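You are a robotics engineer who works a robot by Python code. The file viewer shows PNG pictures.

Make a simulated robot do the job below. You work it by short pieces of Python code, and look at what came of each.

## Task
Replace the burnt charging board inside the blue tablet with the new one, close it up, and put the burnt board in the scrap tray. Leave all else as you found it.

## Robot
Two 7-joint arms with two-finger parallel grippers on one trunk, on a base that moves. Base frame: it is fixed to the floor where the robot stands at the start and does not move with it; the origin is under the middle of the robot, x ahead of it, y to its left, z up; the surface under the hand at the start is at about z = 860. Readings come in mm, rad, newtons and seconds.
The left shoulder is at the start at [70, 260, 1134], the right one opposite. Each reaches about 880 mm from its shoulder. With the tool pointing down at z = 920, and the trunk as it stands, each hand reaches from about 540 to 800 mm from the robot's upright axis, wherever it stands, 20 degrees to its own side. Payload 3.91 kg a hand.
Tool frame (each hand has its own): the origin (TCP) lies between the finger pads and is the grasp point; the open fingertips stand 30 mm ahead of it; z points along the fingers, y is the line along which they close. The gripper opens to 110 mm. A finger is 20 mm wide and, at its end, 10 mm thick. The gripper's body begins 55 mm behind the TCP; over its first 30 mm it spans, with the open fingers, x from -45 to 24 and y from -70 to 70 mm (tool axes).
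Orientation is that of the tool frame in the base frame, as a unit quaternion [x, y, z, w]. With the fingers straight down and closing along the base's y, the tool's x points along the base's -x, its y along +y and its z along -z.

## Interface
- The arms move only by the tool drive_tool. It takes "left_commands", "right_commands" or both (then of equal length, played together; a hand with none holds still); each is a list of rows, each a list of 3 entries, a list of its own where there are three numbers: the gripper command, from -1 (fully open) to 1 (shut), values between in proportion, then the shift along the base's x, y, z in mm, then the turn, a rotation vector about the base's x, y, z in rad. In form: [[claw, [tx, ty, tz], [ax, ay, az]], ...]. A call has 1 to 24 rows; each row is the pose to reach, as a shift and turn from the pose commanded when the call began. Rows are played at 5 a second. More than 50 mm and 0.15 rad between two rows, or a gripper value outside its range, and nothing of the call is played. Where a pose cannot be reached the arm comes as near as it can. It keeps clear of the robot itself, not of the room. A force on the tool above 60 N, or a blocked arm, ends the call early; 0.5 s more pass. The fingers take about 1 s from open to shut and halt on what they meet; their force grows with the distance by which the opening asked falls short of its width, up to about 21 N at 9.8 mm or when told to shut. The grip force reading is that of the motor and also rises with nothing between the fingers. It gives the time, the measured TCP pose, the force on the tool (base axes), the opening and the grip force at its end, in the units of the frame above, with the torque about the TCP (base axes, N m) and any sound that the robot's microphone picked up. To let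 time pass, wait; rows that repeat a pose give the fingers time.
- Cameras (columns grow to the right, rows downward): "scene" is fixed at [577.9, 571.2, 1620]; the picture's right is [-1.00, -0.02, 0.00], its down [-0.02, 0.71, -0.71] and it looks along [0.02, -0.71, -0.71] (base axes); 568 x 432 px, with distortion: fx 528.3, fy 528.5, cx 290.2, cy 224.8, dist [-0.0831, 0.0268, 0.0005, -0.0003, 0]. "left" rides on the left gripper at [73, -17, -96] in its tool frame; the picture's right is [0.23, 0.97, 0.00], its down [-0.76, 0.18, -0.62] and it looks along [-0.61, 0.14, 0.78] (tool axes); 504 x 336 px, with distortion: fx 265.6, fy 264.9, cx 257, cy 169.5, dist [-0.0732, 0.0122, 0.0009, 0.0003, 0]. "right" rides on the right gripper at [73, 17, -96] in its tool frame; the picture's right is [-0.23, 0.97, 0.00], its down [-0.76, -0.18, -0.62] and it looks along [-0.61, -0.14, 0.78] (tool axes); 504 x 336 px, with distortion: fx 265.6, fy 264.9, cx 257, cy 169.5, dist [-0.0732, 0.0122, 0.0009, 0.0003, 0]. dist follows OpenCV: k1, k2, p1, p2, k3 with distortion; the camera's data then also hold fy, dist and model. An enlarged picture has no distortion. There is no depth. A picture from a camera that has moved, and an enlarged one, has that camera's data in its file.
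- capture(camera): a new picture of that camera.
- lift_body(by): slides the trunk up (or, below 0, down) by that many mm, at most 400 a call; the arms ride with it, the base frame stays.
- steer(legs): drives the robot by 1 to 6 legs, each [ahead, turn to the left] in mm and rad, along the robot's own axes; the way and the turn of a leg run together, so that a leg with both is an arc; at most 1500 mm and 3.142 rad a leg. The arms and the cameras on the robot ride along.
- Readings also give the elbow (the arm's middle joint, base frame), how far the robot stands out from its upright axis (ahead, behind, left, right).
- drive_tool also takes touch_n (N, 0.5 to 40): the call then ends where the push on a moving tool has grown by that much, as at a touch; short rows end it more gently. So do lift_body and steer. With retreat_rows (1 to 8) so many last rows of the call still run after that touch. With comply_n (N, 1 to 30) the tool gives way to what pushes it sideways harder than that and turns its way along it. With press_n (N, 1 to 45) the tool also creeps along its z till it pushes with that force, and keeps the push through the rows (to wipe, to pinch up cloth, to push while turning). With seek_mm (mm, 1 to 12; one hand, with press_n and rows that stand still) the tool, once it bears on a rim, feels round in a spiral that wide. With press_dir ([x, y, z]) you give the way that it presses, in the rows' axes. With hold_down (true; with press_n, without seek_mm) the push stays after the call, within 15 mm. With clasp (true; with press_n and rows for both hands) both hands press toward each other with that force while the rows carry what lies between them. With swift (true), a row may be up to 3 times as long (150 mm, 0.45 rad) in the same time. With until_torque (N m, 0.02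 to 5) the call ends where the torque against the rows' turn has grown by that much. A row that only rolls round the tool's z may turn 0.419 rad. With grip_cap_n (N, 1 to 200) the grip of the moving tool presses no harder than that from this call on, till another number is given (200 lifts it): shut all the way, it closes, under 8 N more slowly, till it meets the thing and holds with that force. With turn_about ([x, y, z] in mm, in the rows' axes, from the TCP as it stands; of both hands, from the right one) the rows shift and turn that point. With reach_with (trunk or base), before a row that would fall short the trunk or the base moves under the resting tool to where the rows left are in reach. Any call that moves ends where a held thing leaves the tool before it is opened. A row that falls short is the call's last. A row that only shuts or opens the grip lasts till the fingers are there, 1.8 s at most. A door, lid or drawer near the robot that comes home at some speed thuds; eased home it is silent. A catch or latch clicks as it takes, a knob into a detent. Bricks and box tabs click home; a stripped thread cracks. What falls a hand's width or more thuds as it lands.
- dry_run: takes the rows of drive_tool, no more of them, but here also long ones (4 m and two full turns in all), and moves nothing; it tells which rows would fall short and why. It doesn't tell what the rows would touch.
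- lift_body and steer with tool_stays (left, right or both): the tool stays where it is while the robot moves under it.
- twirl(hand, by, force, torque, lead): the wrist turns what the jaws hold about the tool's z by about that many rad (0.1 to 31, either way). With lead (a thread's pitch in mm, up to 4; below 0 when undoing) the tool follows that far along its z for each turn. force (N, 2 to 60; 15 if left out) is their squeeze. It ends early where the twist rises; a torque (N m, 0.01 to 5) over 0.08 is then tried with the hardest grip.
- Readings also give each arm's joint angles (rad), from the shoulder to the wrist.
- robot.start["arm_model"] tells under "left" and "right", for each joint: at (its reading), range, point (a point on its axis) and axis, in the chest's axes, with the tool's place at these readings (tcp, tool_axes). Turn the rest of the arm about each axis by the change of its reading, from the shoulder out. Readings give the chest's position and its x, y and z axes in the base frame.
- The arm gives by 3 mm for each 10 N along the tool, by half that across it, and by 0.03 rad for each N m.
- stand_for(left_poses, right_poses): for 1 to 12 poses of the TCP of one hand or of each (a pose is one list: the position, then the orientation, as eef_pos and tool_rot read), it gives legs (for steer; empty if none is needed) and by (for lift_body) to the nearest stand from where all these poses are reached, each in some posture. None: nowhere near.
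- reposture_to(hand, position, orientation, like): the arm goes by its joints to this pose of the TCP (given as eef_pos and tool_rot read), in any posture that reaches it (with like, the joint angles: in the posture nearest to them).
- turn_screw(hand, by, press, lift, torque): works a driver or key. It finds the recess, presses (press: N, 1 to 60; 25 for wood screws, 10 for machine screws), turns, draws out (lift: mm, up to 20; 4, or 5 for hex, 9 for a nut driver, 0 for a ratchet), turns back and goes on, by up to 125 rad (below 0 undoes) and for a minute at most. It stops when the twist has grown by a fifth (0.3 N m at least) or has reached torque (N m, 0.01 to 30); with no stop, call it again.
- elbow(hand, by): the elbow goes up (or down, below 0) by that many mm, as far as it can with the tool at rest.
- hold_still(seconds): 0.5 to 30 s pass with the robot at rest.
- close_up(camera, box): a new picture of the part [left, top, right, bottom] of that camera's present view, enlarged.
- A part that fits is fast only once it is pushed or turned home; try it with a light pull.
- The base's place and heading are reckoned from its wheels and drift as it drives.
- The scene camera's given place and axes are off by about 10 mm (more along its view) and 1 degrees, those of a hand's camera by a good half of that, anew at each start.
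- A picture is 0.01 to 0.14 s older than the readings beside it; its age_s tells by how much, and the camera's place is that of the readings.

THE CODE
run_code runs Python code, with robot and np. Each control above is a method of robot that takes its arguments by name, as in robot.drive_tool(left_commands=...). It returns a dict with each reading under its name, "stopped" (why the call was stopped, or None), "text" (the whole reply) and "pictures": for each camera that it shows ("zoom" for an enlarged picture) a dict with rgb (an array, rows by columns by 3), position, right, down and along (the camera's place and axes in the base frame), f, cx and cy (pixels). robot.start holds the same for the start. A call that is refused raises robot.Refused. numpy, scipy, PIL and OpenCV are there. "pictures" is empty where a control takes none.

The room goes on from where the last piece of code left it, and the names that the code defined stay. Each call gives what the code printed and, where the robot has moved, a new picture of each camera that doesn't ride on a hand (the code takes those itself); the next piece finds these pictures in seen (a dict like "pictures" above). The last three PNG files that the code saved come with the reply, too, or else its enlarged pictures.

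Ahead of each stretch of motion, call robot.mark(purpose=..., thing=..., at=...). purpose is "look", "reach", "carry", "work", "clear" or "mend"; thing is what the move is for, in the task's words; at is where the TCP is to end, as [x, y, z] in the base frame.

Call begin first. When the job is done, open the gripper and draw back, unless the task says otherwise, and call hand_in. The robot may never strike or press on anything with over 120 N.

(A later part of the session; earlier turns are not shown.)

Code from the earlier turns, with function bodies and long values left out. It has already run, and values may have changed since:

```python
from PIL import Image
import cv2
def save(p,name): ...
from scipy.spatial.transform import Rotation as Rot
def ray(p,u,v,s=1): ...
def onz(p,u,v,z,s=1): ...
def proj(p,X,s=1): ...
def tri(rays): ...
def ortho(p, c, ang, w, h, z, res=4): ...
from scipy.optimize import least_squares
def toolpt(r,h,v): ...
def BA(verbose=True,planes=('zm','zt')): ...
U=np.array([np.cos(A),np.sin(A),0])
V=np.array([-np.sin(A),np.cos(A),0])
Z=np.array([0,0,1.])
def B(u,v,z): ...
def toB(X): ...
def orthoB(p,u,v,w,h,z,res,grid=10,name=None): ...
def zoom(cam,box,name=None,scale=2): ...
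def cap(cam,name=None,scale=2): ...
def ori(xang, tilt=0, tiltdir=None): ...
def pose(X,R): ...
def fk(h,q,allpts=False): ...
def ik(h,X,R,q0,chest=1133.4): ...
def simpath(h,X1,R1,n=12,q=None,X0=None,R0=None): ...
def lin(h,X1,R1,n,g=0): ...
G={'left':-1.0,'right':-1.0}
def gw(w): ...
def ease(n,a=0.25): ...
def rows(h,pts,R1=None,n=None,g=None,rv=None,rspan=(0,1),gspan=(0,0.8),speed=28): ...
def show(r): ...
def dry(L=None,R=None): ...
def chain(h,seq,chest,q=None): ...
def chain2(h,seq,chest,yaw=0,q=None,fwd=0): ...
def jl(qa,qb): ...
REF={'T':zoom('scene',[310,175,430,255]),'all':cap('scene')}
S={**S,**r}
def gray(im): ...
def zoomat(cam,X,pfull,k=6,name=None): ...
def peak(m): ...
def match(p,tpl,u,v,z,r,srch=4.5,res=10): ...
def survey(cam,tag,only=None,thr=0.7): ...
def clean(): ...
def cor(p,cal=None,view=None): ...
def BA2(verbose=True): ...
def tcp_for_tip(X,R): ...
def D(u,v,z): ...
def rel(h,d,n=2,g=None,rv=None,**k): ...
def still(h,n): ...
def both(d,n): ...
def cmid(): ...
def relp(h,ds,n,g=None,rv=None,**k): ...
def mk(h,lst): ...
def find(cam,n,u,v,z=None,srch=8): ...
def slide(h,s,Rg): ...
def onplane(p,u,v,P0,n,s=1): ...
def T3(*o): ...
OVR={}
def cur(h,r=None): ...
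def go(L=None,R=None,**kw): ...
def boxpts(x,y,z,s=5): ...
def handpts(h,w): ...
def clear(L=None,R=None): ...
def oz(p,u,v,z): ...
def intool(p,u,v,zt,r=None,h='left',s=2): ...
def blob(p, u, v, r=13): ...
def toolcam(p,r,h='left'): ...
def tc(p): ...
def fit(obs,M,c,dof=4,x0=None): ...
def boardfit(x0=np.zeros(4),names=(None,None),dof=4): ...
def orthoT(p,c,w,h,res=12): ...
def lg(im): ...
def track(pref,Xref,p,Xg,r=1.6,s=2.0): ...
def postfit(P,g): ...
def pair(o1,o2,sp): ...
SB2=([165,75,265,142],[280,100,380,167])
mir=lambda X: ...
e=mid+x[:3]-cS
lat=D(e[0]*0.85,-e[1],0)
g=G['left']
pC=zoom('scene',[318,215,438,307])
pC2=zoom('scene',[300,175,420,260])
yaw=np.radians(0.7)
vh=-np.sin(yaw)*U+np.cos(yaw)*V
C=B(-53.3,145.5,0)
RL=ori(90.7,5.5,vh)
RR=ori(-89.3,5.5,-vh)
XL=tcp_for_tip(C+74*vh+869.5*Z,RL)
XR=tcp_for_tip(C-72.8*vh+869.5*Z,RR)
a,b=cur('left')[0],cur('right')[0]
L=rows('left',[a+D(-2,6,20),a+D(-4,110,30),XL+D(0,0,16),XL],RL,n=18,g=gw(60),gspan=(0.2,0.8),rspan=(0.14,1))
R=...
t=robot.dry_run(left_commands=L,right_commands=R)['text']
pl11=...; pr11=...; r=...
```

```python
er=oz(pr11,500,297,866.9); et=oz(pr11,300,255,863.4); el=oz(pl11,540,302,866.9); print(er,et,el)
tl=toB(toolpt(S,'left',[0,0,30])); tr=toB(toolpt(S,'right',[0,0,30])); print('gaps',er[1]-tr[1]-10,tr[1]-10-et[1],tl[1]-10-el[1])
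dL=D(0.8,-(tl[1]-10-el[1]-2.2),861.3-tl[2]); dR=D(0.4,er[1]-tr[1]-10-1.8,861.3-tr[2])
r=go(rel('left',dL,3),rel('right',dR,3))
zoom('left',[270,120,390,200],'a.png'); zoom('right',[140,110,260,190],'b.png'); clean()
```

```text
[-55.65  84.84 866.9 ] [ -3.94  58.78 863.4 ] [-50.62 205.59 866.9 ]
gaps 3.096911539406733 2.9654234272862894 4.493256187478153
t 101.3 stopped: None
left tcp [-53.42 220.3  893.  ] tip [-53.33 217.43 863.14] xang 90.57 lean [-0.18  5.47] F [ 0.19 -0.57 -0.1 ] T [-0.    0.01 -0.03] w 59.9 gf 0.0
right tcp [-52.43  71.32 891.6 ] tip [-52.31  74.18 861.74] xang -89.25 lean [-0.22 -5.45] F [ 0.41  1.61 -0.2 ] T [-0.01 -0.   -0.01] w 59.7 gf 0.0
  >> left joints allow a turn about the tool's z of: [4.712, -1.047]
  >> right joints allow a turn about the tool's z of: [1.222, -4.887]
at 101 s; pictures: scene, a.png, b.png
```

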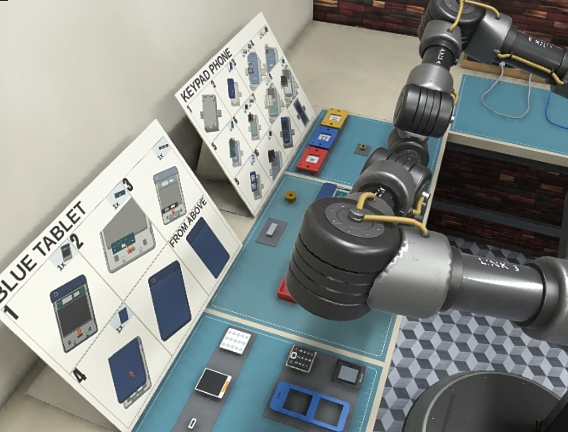

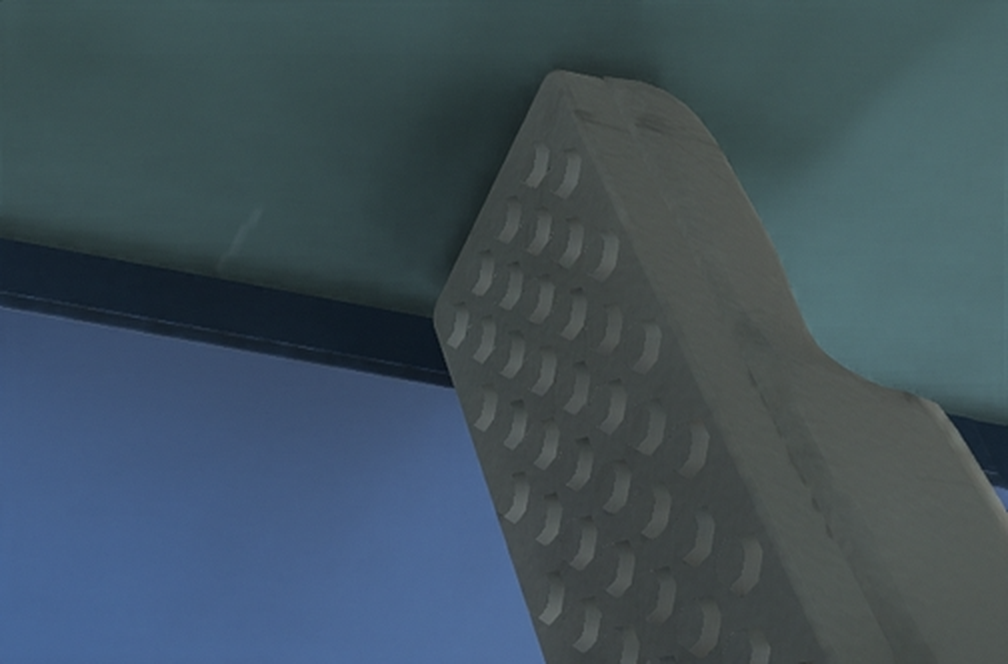

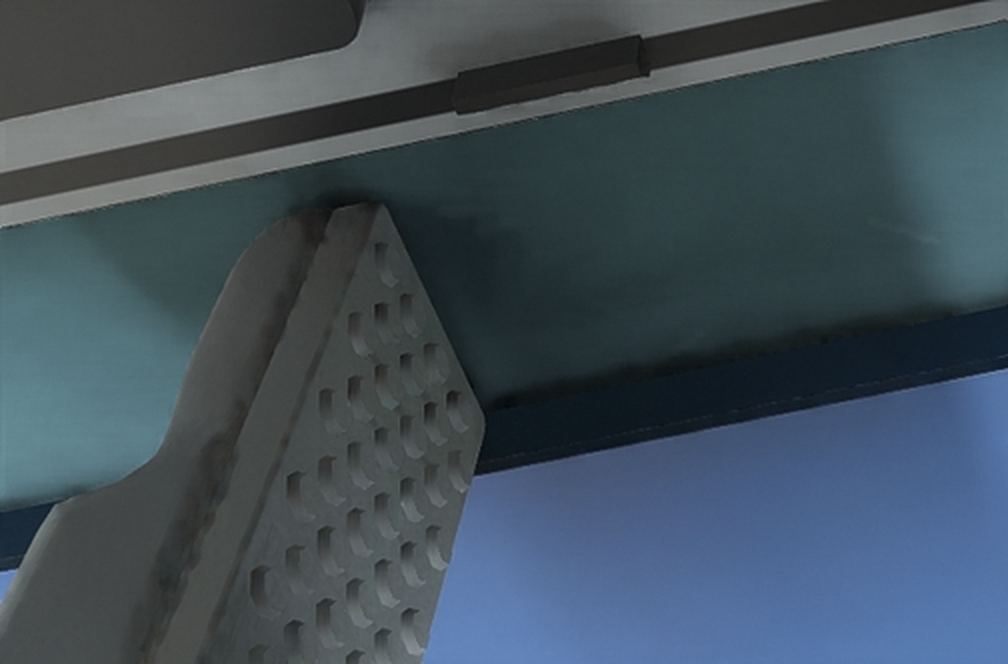

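```python
g=G['left']
def sq(s,gap,dz): return mk('',[(g,-s*vh*d+Z*dz,[0,0,0]) for d in (gap*0.6,gap+2.5,gap+6,gap+8)])
r=go(sq(1,2.0,-1.3),sq(-1,1.2,-0.6))
CZL=([90,90,210,170],[300,130,420,210]); CZR=([100,130,220,210],[290,90,410,170])
REF['c3l']=[zoom('left',b) for b in CZL]; REF['c3r']=[zoom('right',b) for b in CZR]
robot.mark(purpose='carry',thing='back cover of the blue tablet',at=B(9,71,896).tolist())
r=go(*both(D(0,0,13.5),5))
def quad(name):
    P=[zoom('left',b) for b in CZL]+[zoom('right',b) for b in CZR]; clean()
    Image.fromarray(np.vstack([np.hstack([p['rgb'] for p in P[:2]]),np.hstack([p['rgb'] for p in P[2:]])])).save(name); return P
P=REF['c3l']+REF['c3r']; Image.fromarray(np.vstack([np.hstack([p['rgb'] for p in P[:2]]),np.hstack([p['rgb'] for p in P[2:]])])).save('a.png')
Q1=quad('b.png')
```

```text
t 102.4 stopped: None
left tcp [-53.96 217.48 889.8 ] tip [-53.91 215.17 859.89] xang 90.58 lean [-0.09  4.42] F [-1.69 18.62  6.3 ] T [ 0.42  0.1  -0.06] w 59.9 gf 0.1
right tcp [-51.95  73.38 890.2 ] tip [-51.84  75.5  860.28] xang -89.57 lean [-0.23 -4.06] F [  1.47 -17.33   2.3 ] T [-0.41  0.04  0.16] w 59.5 gf 0.2
  >> left joints allow a turn about the tool's z of: [4.887, -1.047]
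  >> right joints allow a turn about the tool's z of: [1.222, -4.887]
t 103.7 stopped: None
left tcp [-53.17 216.69 902.2 ] tip [-53.11 214.59 872.27] xang 90.74 lean [-0.1   4.01] F [ 0.55 17.27  0.2 ] T [ 0.46 -0.   -0.07] w 59.9 gf 0.1
right tcp [-50.69  72.75 903.2 ] tip [-50.63  74.69 873.26] xang -89.58 lean [-0.12 -3.71] F [ -0.74 -17.65   0.4 ] T [-0.52  0.03  0.2 ] w 59.5 gf 0.0
  >> left joints allow a turn about the tool's z of: [4.887, -1.047]
  >> right joints allow a turn about the tool's z of: [1.222, -4.887]
at 104 s; pictures: scene, a.png, b.png
```

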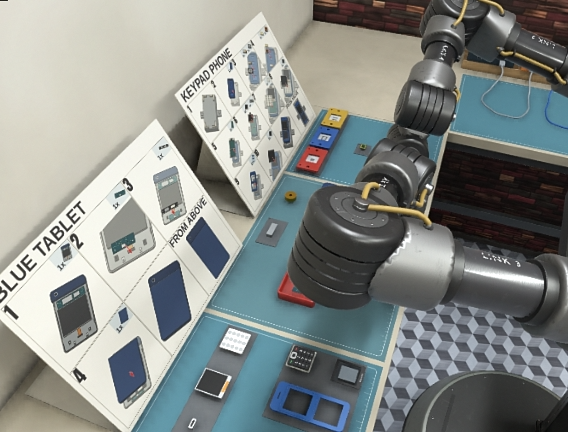

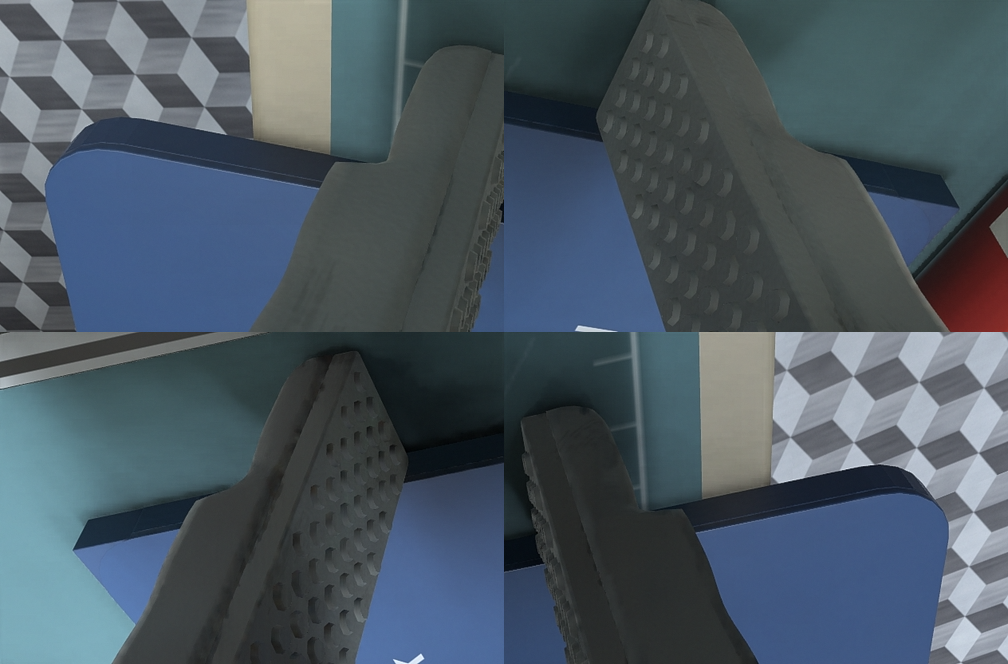

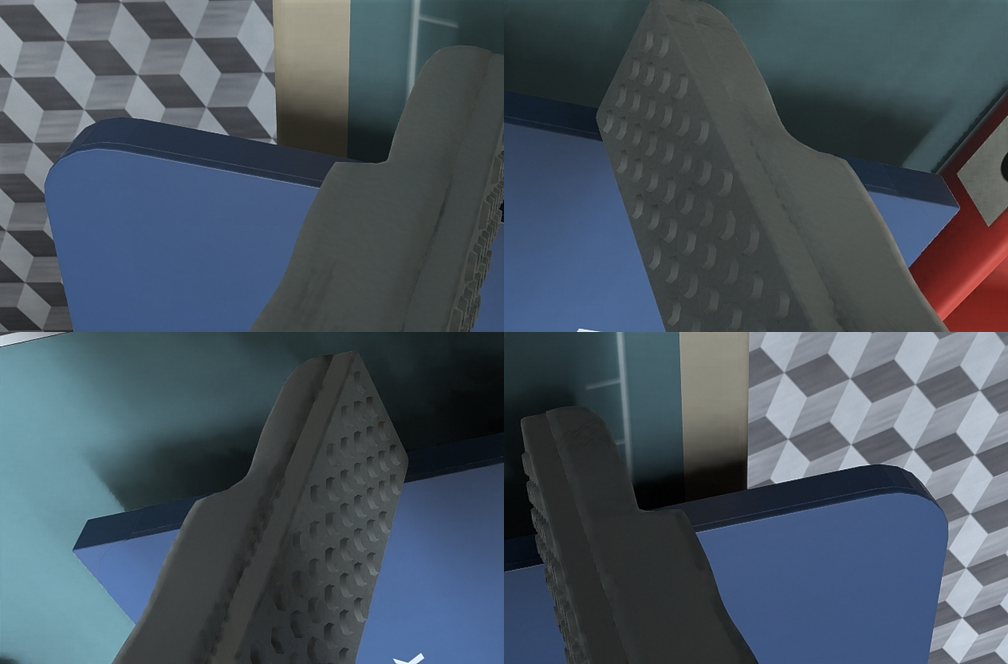

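```python
ds=[D(0,-8,2),D(4,-50,2.5)]
r=go(relp('left',ds,9),relp('right',ds,9))
Q2=quad('b.png')
```

```text
t 105.9 stopped: None
left tcp [-49.83 167.93 904.1 ] tip [-49.78 165.83 874.17] xang 90.58 lean [-0.1   4.01] F [-0.78 17.14  0.3 ] T [ 0.51  0.06 -0.17] w 59.9 gf 0.0
right tcp [-48.14  24.46 906.9 ] tip [-48.1   26.49 876.97] xang -89.58 lean [-0.09 -3.87] F [  1.22 -17.83  -0.6 ] T [-0.46 -0.03  0.04] w 59.5 gf 0.1
  >> left joints allow a turn about the tool's z of: [4.887, -1.047]
  >> right joints allow a turn about the tool's z of: [1.222, -4.887]
at 106 s; pictures: scene, b.png
```

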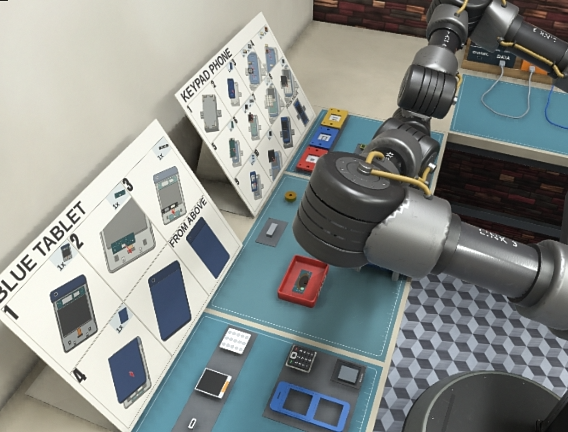

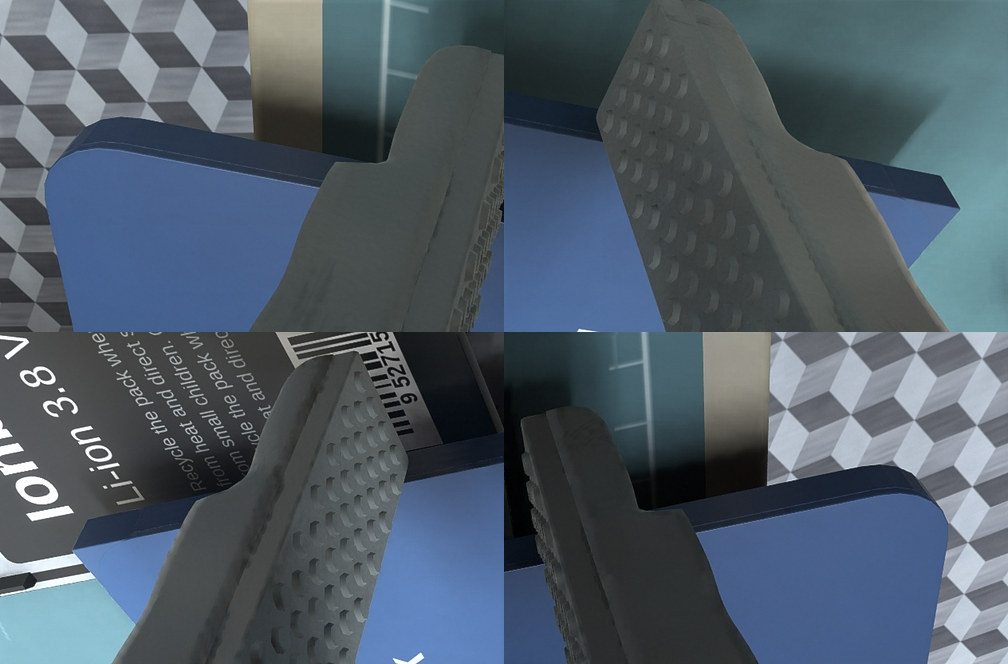

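```python
def squeeze(): return (np.array(S['left_ft_force'])@V-np.array(S['right_ft_force'])@V)/2
def rigid(d,n,rv=np.zeros(3)):
    c=(cur('left')[0]+cur('right')[0])/2-27*Z; out=[]
    for h in ('left','right'):
        X=cur(h)[0]; out.append(mk('',[(G[h],np.array(d)*e+Rot.from_rotvec(rv*e).apply(X-c)-(X-c),rv*e) for e in ease(n)]))
    return out
r=go(*rigid(D(26,-50,0),10,D(0.006,0,-0.005)))
if squeeze()>10:
    r=go(*rigid(D(31,-46,0),10,D(0.004,0,-0.005)))
Q3=quad('a.png'); pC3=zoom('scene',[300,180,410,260],'b.png'); clean()
```

```text
t 108.2 stopped: None
left tcp [-22.65 116.29 904.5 ] tip [-22.64 114.14 874.58] xang 90.33 lean [-0.02  4.1 ] F [-1.76 16.92 -0.5 ] T [ 0.49  0.11 -0.24] w 60.0 gf 0.0
right tcp [-22.67 -26.81 905.7 ] tip [-22.6  -24.65 875.78] xang -89.74 lean [-0.14 -4.12] F [  1.72 -17.77  -0.2 ] T [-0.51 -0.08  0.09] w 59.5 gf 0.0
  >> left joints allow a turn about the tool's z of: [4.887, -1.047]
  >> right joints allow a turn about the tool's z of: [1.396, -4.712]
t 110.7 stopped: None
left tcp [  7.09  71.51 905.1 ] tip [  7.04  69.69 875.15] xang 90.01 lean [0.09 3.46] F [-1.57 17.3   0.3 ] T [ 0.52  0.07 -0.3 ] w 60.0 gf 0.4
right tcp [  7.35 -73.39 905.5 ] tip [  7.39 -70.98 875.6 ] xang -90.09 lean [-0.07 -4.61] F [  1.95 -17.49  -0.1 ] T [-0.5  -0.06  0.1 ] w 59.5 gf 0.0
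  >> left joints allow a turn about the tool's z of: [5.061, -1.222]
  >> right joints allow a turn about the tool's z of: [1.571, -4.538]
at 111 s; pictures: scene, a.png, b.png
```

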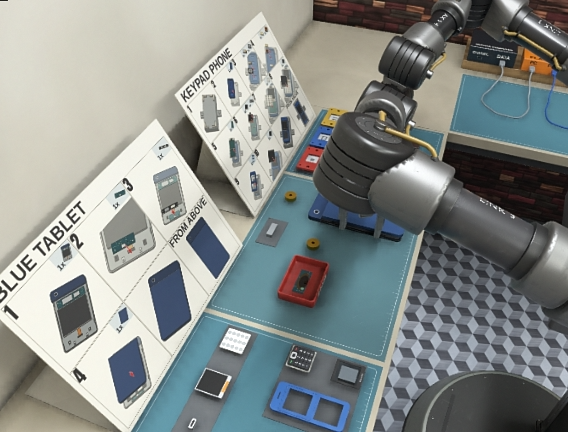

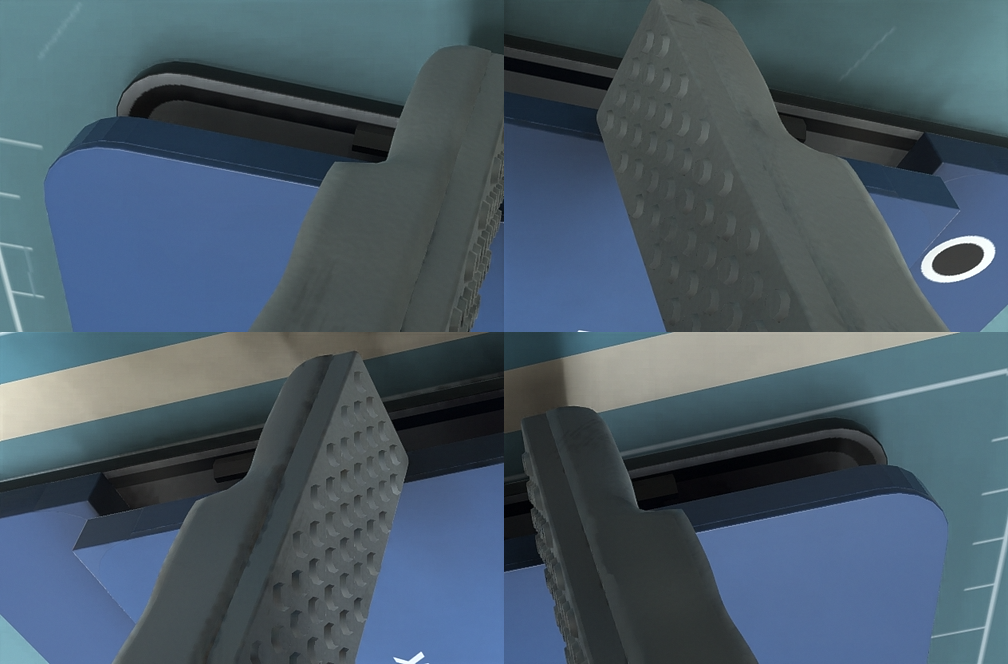

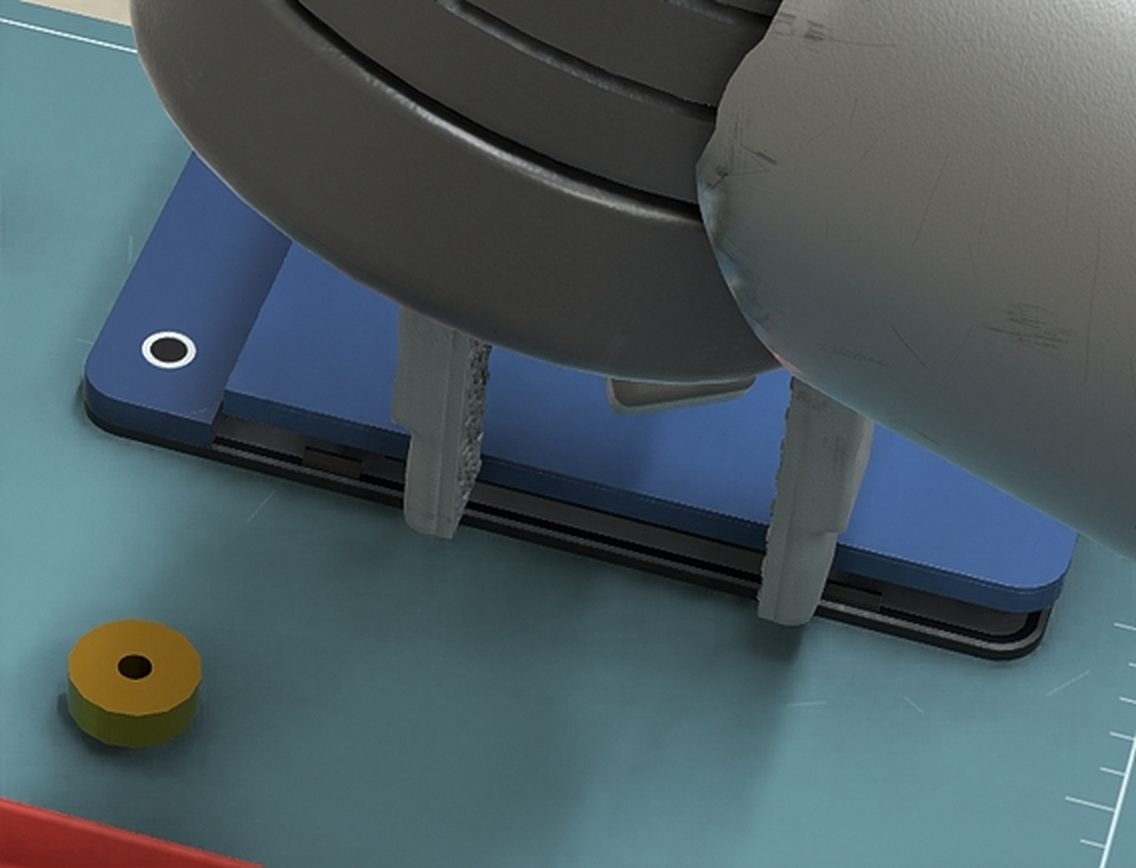

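```python
def gam(im): return (255*(im/255.)**0.6).astype(np.uint8)
CZ2=[('left',[100,95,184,151]),('left',[355,155,439,211]),('right',[90,150,174,206]),('right',[335,95,419,151])]
def quad2(n1,n2):
    P=[zoom(c,b) for c,b in CZ2]; clean()
    for n,pp in ((n1,P[:2]),(n2,P[2:])):
        im=Image.fromarray(gam(np.vstack([p['rgb'] for p in pp]))); im.resize((im.width*2,im.height*2),Image.LANCZOS).save(n)
    return P
Q4=quad2('a.png','b.png')
```

```text
at 111 s; pictures: a.png, b.png
```

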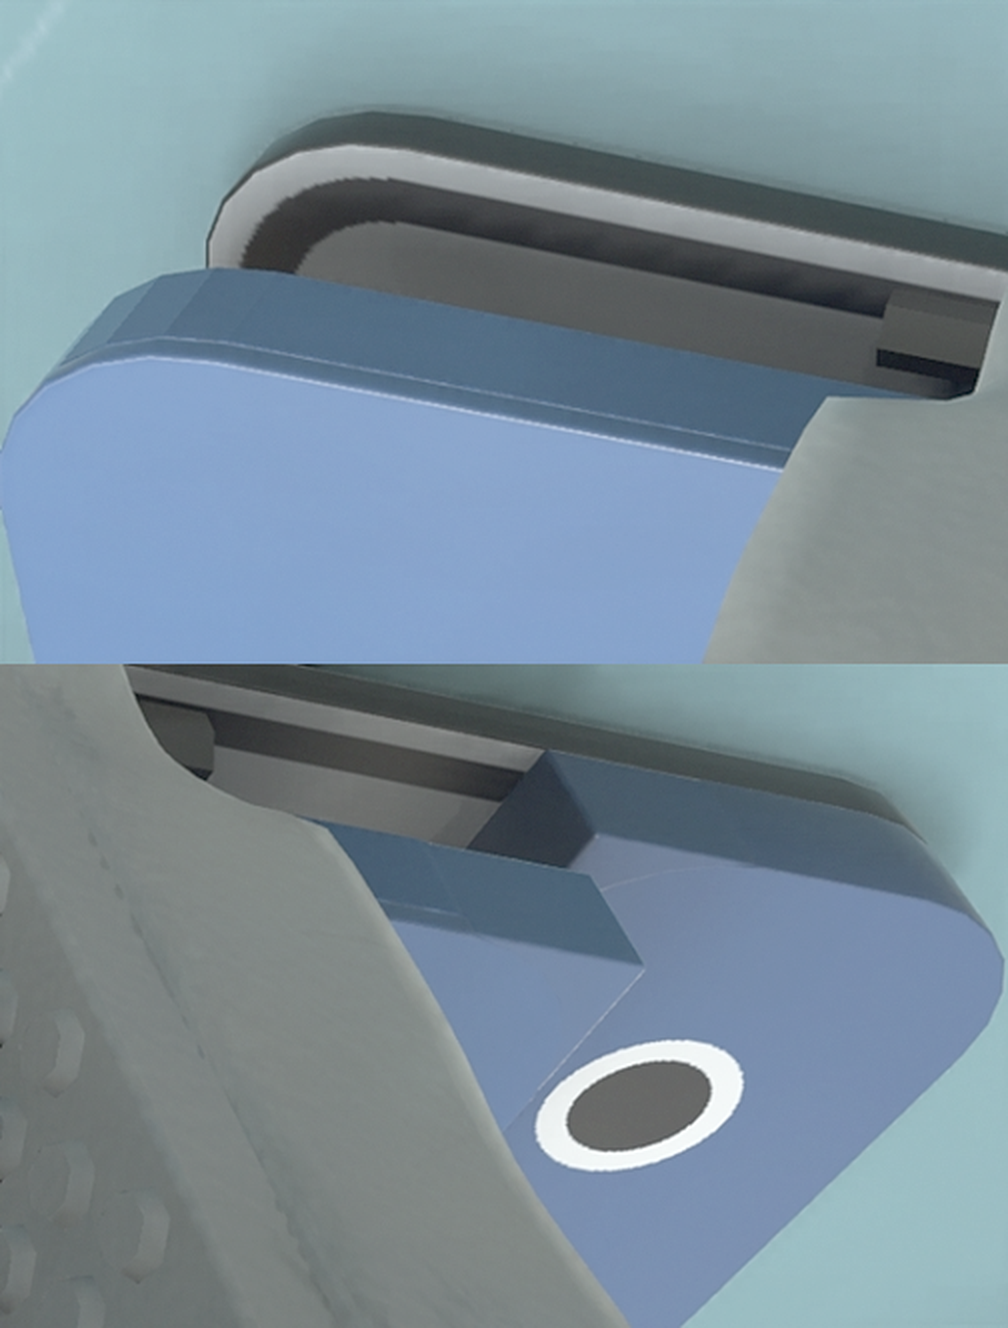

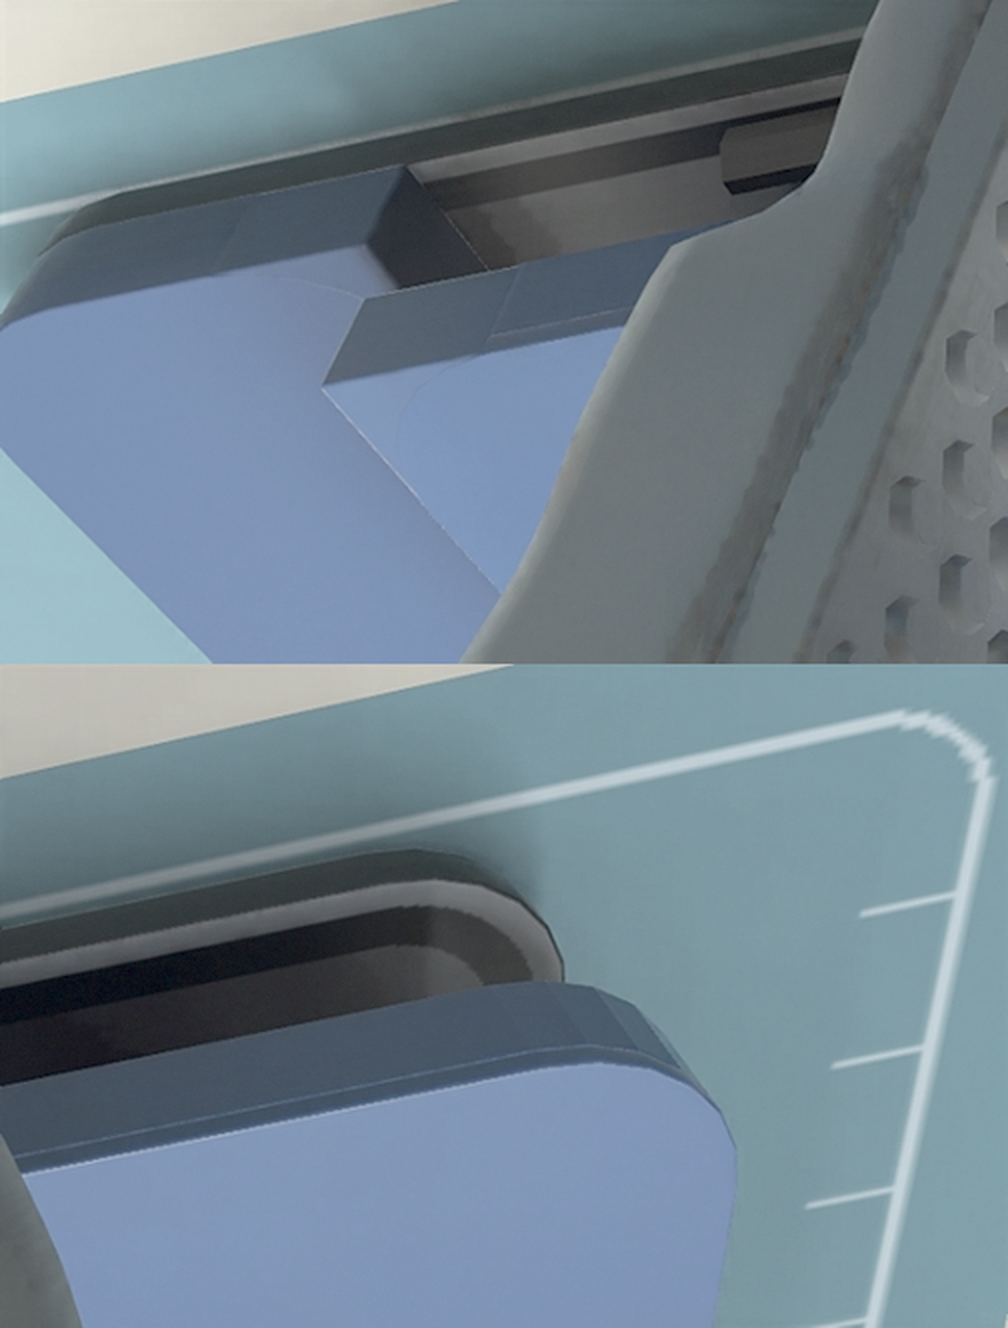

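```python
def coverfit(Q,PTS,LNS,x0):
    def f(x):
        dc,rc=x[0:3],x[3:6]; Wd,H,Ln=x[6:9]; vw={'left':x[9:15],'right':x[15:21]}; out=[]
        cams=[cor(p,None,vw[p['cam']]) for p in Q]
        def W(kind,u,v,z):
            P=np.array([u,v*Wd,z*H])
            if kind=='c': P=Rot.from_rotvec(rc).apply(P-[-15,0,0])+[-15,0,0]+dc
            return B(P[0]+24.2,P[1],P[2]+863.2)
        for i,kind,(u,v,z),px in PTS: out+=list((proj(cams[i],W(kind,u,v,z),2)[0]-px)/1.5)
        for i,kind,typ,s,z,px in LNS:
            a,b=(W(kind,-90,s,z),W(kind,60,s,z)) if typ=='long' else (W(kind,-Ln,-0.8,z),W(kind,-Ln,0.8,z))
            a,b=proj(cams[i],[a,b],2); t=(b-a)/np.linalg.norm(b-a); d=np.array(px)-a; out.append((t[0]*d[1]-t[1]*d[0])/1.5)
        out+=[(Wd-59.9)/0.3,(H-6.9)/0.4,(Ln-99.9)/0.4]
        for v in vw.values(): out+=list(v[:3]/0.004)+list(v[3:]/1.3)
        return np.array(out)
    s=least_squares(f,np.r_[x0,0,0,0,59.9,6.9,99.9,np.zeros(12)],loss='soft_l1',x_scale='jac'); sd=np.sqrt(np.diag(np.linalg.inv(s.jac.T@s.jac)))
    print('cover offset',s.x[:3],'rot deg',np.degrees(s.x[3:6]),'sd',sd[:3],np.degrees(sd[3:6]),'dims',s.x[6:9]); print(s.fun.round(1)); return s.x
PTS=[(1,'b',(70,1,0),(547,85)),(1,'b',(70,1,1),(596,171)),(1,'c',(69.6,1,0),(588,210)),(1,'c',(69.6,1,1),(644,303)),
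     (2,'b',(70,-1,0),(407,166)),(2,'b',(70,-1,1),(365,245)),(2,'c',(69.6,-1,0),(365,297)),(2,'c',(69.6,-1,1),(322,386))]
LNS=[(0,'b','long',1,0,(500,169)),(0,'b','long',1,0,(900,251)),(1,'b','long',1,0,(300,38)),(0,'c','long',1,0,(400,296)),(0,'c','long',1,0,(800,377)),(0,'c','long',1,1,(400,397)),(0,'c','long',1,1,(760,466)),(0,'c','near',1,1,(25,620)),
     (2,'b','long',-1,0,(700,105)),(3,'b','long',-1,0,(100,288)),(3,'b','long',-1,0,(300,238)),(3,'c','long',-1,0,(100,401)),(3,'c','long',-1,0,(450,328)),(3,'c','long',-1,1,(100,493)),(3,'c','long',-1,1,(480,410)),(3,'c','near',-1,1,(722,620))]
def snap_edge(p,px,vert=True,r=4):
    g=cv2.GaussianBlur(gam(p['rgb']).astype(np.float32),(0,0),0.8); x,y=int(px[0]/2),int(px[1]/2)
    pr=g[y-r-1:y+r+2,x] if vert else g[y,x-r-1:x+r+2]; d=np.linalg.norm(np.diff(pr,axis=0),axis=1); k=int(np.clip(np.argmax(d),1,len(d)-2)); o=k+0.5*(d[k-1]-d[k+1])/(d[k-1]-2*d[k]+d[k+1])+0.5-r-1
    c=np.array([x,y+o] if vert else [x+o,y]); return (c+0.5)*2-0.5
def refine(Q,LNS): return [(i,k,t,s,z,snap_edge(Q[i],px,t=='long')) for i,k,t,s,z,px in LNS]
xc=coverfit(Q4,PTS,refine(Q4,LNS),[0,0,11])
```

```text
cover offset [-1.62 -0.3  10.77] rot deg [-0.35 -0.1   0.31] sd [0.11 0.08 0.1 ] [0.1  0.06 0.05] dims [59.88  6.88 99.78]
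[-1.   0.1  0.9  0.1 -0.2 -0.5  0.2  0.4  0.1 -0.6 -0.   0.7  0.6 -0.2 -0.7  0.2  0.1 -0.2  0.4 -0.5 -0.8  0.6  0.7  0.   0.2 -2.2  1.   0.5  0.6 -0.4 -0.7
  0.  -0.1 -0.  -0.3 -0.4  0.6  1.6  0.2  0.3  1.1  0.2 -1.2  1.1  0.1 -0.   0.5]
at 111 s; pictures: none, as the robot has not moved
```

```python
r=go(*rigid(D(1.2,0.3,-5.6),4,D(*(-xc[3:6]))))
Q5=quad2('a.png','b.png')
```

```text
t 112.0 stopped: None
left tcp [  9.96  71.41 900.7 ] tip [ 10.03  69.66 870.75] xang 89.59 lean [-0.12  3.34] F [-1.69 18.31  0.  ] T [ 0.49  0.13 -0.28] w 60.0 gf 0.2
right tcp [  9.12 -72.06 899.1 ] tip [  9.3  -69.67 869.2 ] xang -90.49 lean [-0.34 -4.57] F [  1.35 -18.53   0.1 ] T [-0.52 -0.13  0.05] w 59.5 gf 0.2
  >> left joints allow a turn about the tool's z of: [5.061, -1.222]
  >> right joints allow a turn about the tool's z of: [1.571, -4.538]
at 112 s; pictures: scene, a.png, b.png
```

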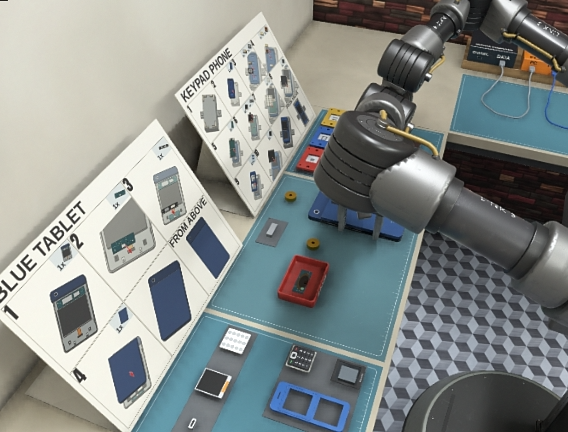

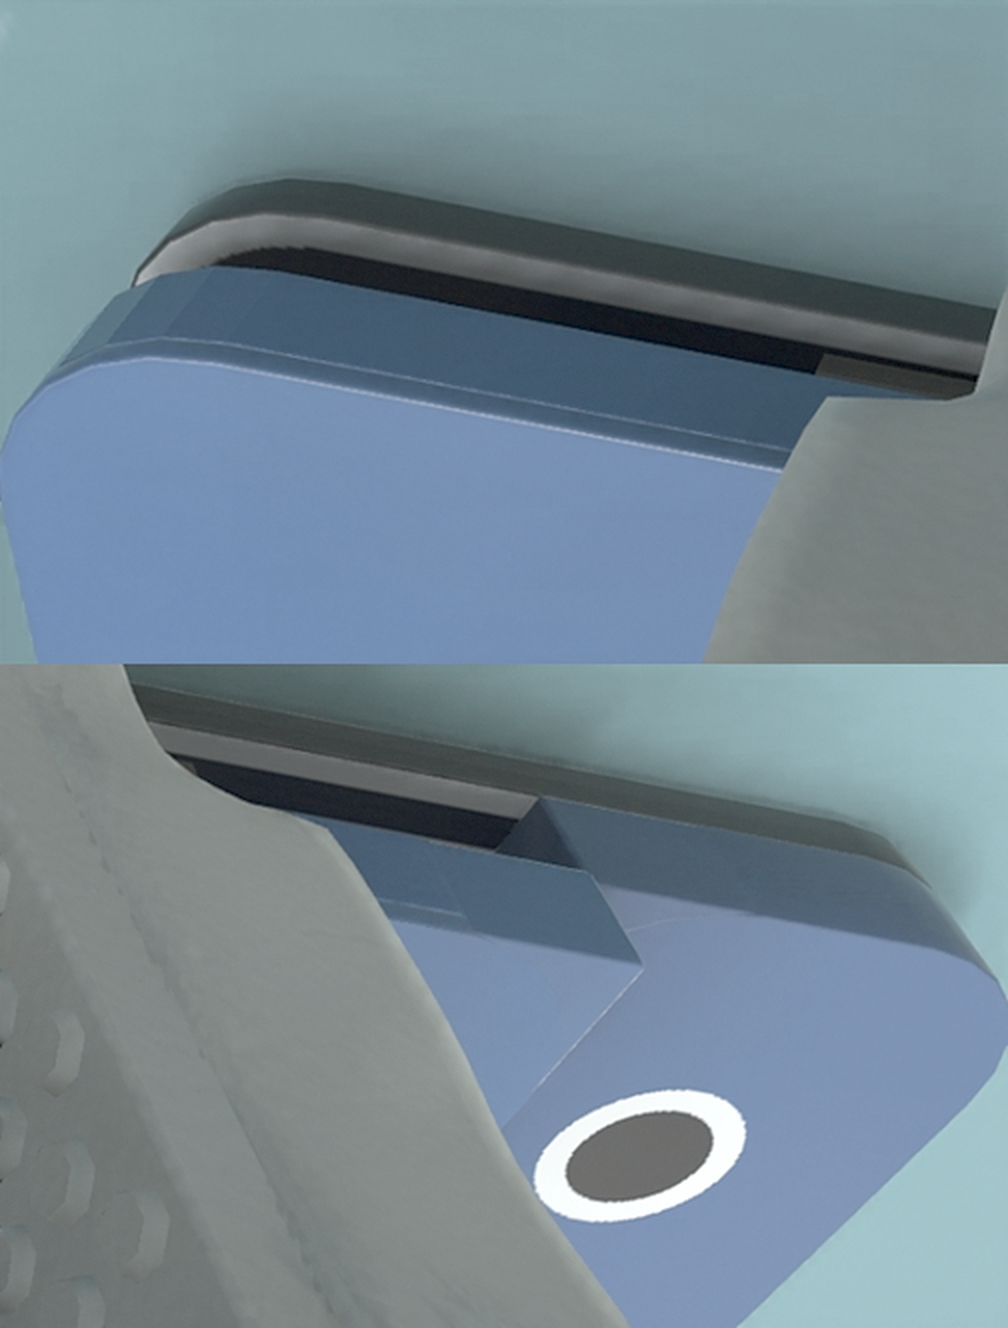

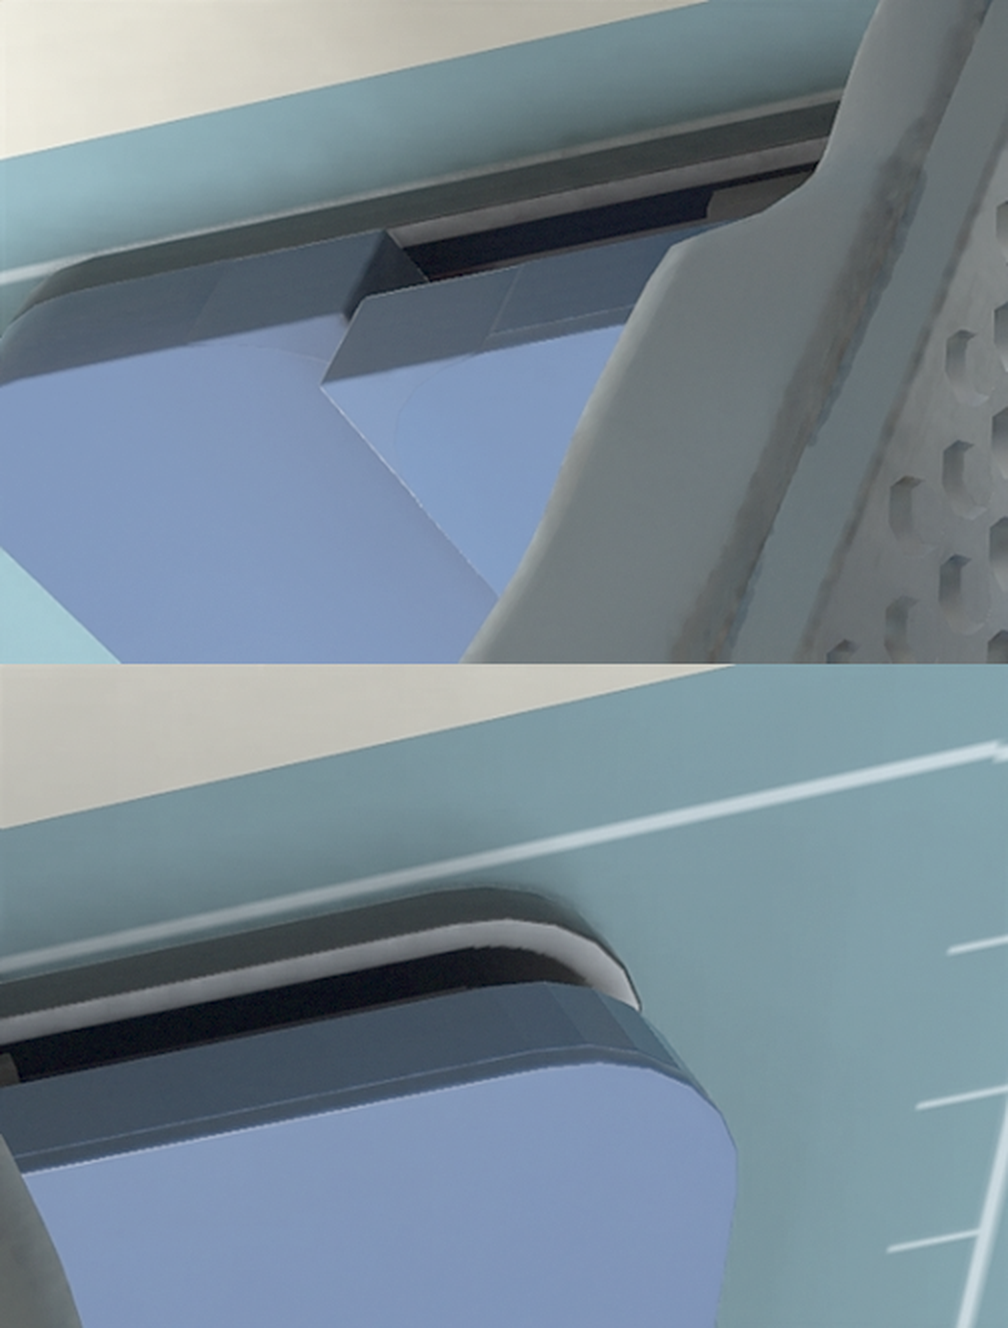

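```python
PTS=[(1,'b',(70,1,0),(540,132)),(1,'c',(69.6,1,0),(587,209)),(1,'c',(69.6,1,1),(643,303)),
     (2,'b',(70,-1,0),(386,230)),(2,'b',(70,-1,1),(343,313)),(2,'c',(69.6,-1,0),(364,297)),(2,'c',(69.6,-1,1),(321,385))]
LN2=[l for l in LNS if l[1]=='c']+[(0,'b','long',1,0,(500,250)),(0,'b','long',1,0,(900,328)),(1,'b','long',1,0,(300,85)),(2,'b','long',-1,0,(700,164)),(3,'b','long',-1,0,(100,335)),(3,'b','long',-1,0,(400,270))]
xc=coverfit(Q5,PTS,refine(Q5,LN2),[0,0,5])
```

```text
cover offset [-0.04  0.5   5.48] rot deg [ 0.46 -0.22 -0.13] sd [0.11 0.08 0.08] [0.09 0.05 0.04] dims [59.84  6.91 99.71]
[-0.   0.3 -0.  -0.6  0.   0.5  0.4 -0.8 -0.4  1.1  1.  -0.4 -1.1  0.3 -0.7 -0.9  0.8  0.7  0.1  0.4  0.6 -0.4 -0.6  0.  -0.1 -0.   0.4  0.   0.3 -0.4 -0.2
  0.  -0.5 -0.1  0.5  1.5 -0.1  1.1  0.6  0.1 -1.6  0.9  0.2 -0.3  1.1]
at 112 s; pictures: none, as the robot has not moved
```

```python
robot.mark(purpose='work',thing='back cover of the blue tablet',at=(cur('left')[0]-[0,0,6]).tolist())
def rigid2(lst,rv):
    c=(cur('left')[0]+cur('right')[0])/2-27*Z
    return [mk('',[(G[h],np.array(d)+Rot.from_rotvec(rv).apply(cur(h)[0]-c)-(cur(h)[0]-c),rv) for d in lst]) for h in ('left','right')]
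r=go(*rigid2([D(-0.1,-0.4,-z) for z in (0.8,2.2,3.6,5,6.4,7.6,8.4,8.4)],D(*(-0.6*xc[3:6]))))
Q6=quad2('a.png','b.png'); zoom('scene',[300,180,410,260],'c.png'); clean()
```

```text
t 113.6 stopped: None
left tcp [  9.68  71.32 894.6 ] tip [  9.64  69.42 864.66] xang 89.85 lean [0.07 3.62] F [-1.54 19.1   5.6 ] T [ 0.43  0.1  -0.27] w 60.0 gf 0.5
right tcp [  8.05 -72.95 894.4 ] tip [  8.13 -70.49 864.5 ] xang -90.40 lean [-0.15 -4.7 ] F [  1.76 -19.76   5.6 ] T [-0.48  0.07  0.07] w 59.5 gf 0.0
  >> left joints allow a turn about the tool's z of: [4.887, -1.222]
  >> right joints allow a turn about the tool's z of: [1.571, -4.538]
  >> heard: snap
at 114 s; pictures: scene, a.png, b.png, c.png
```

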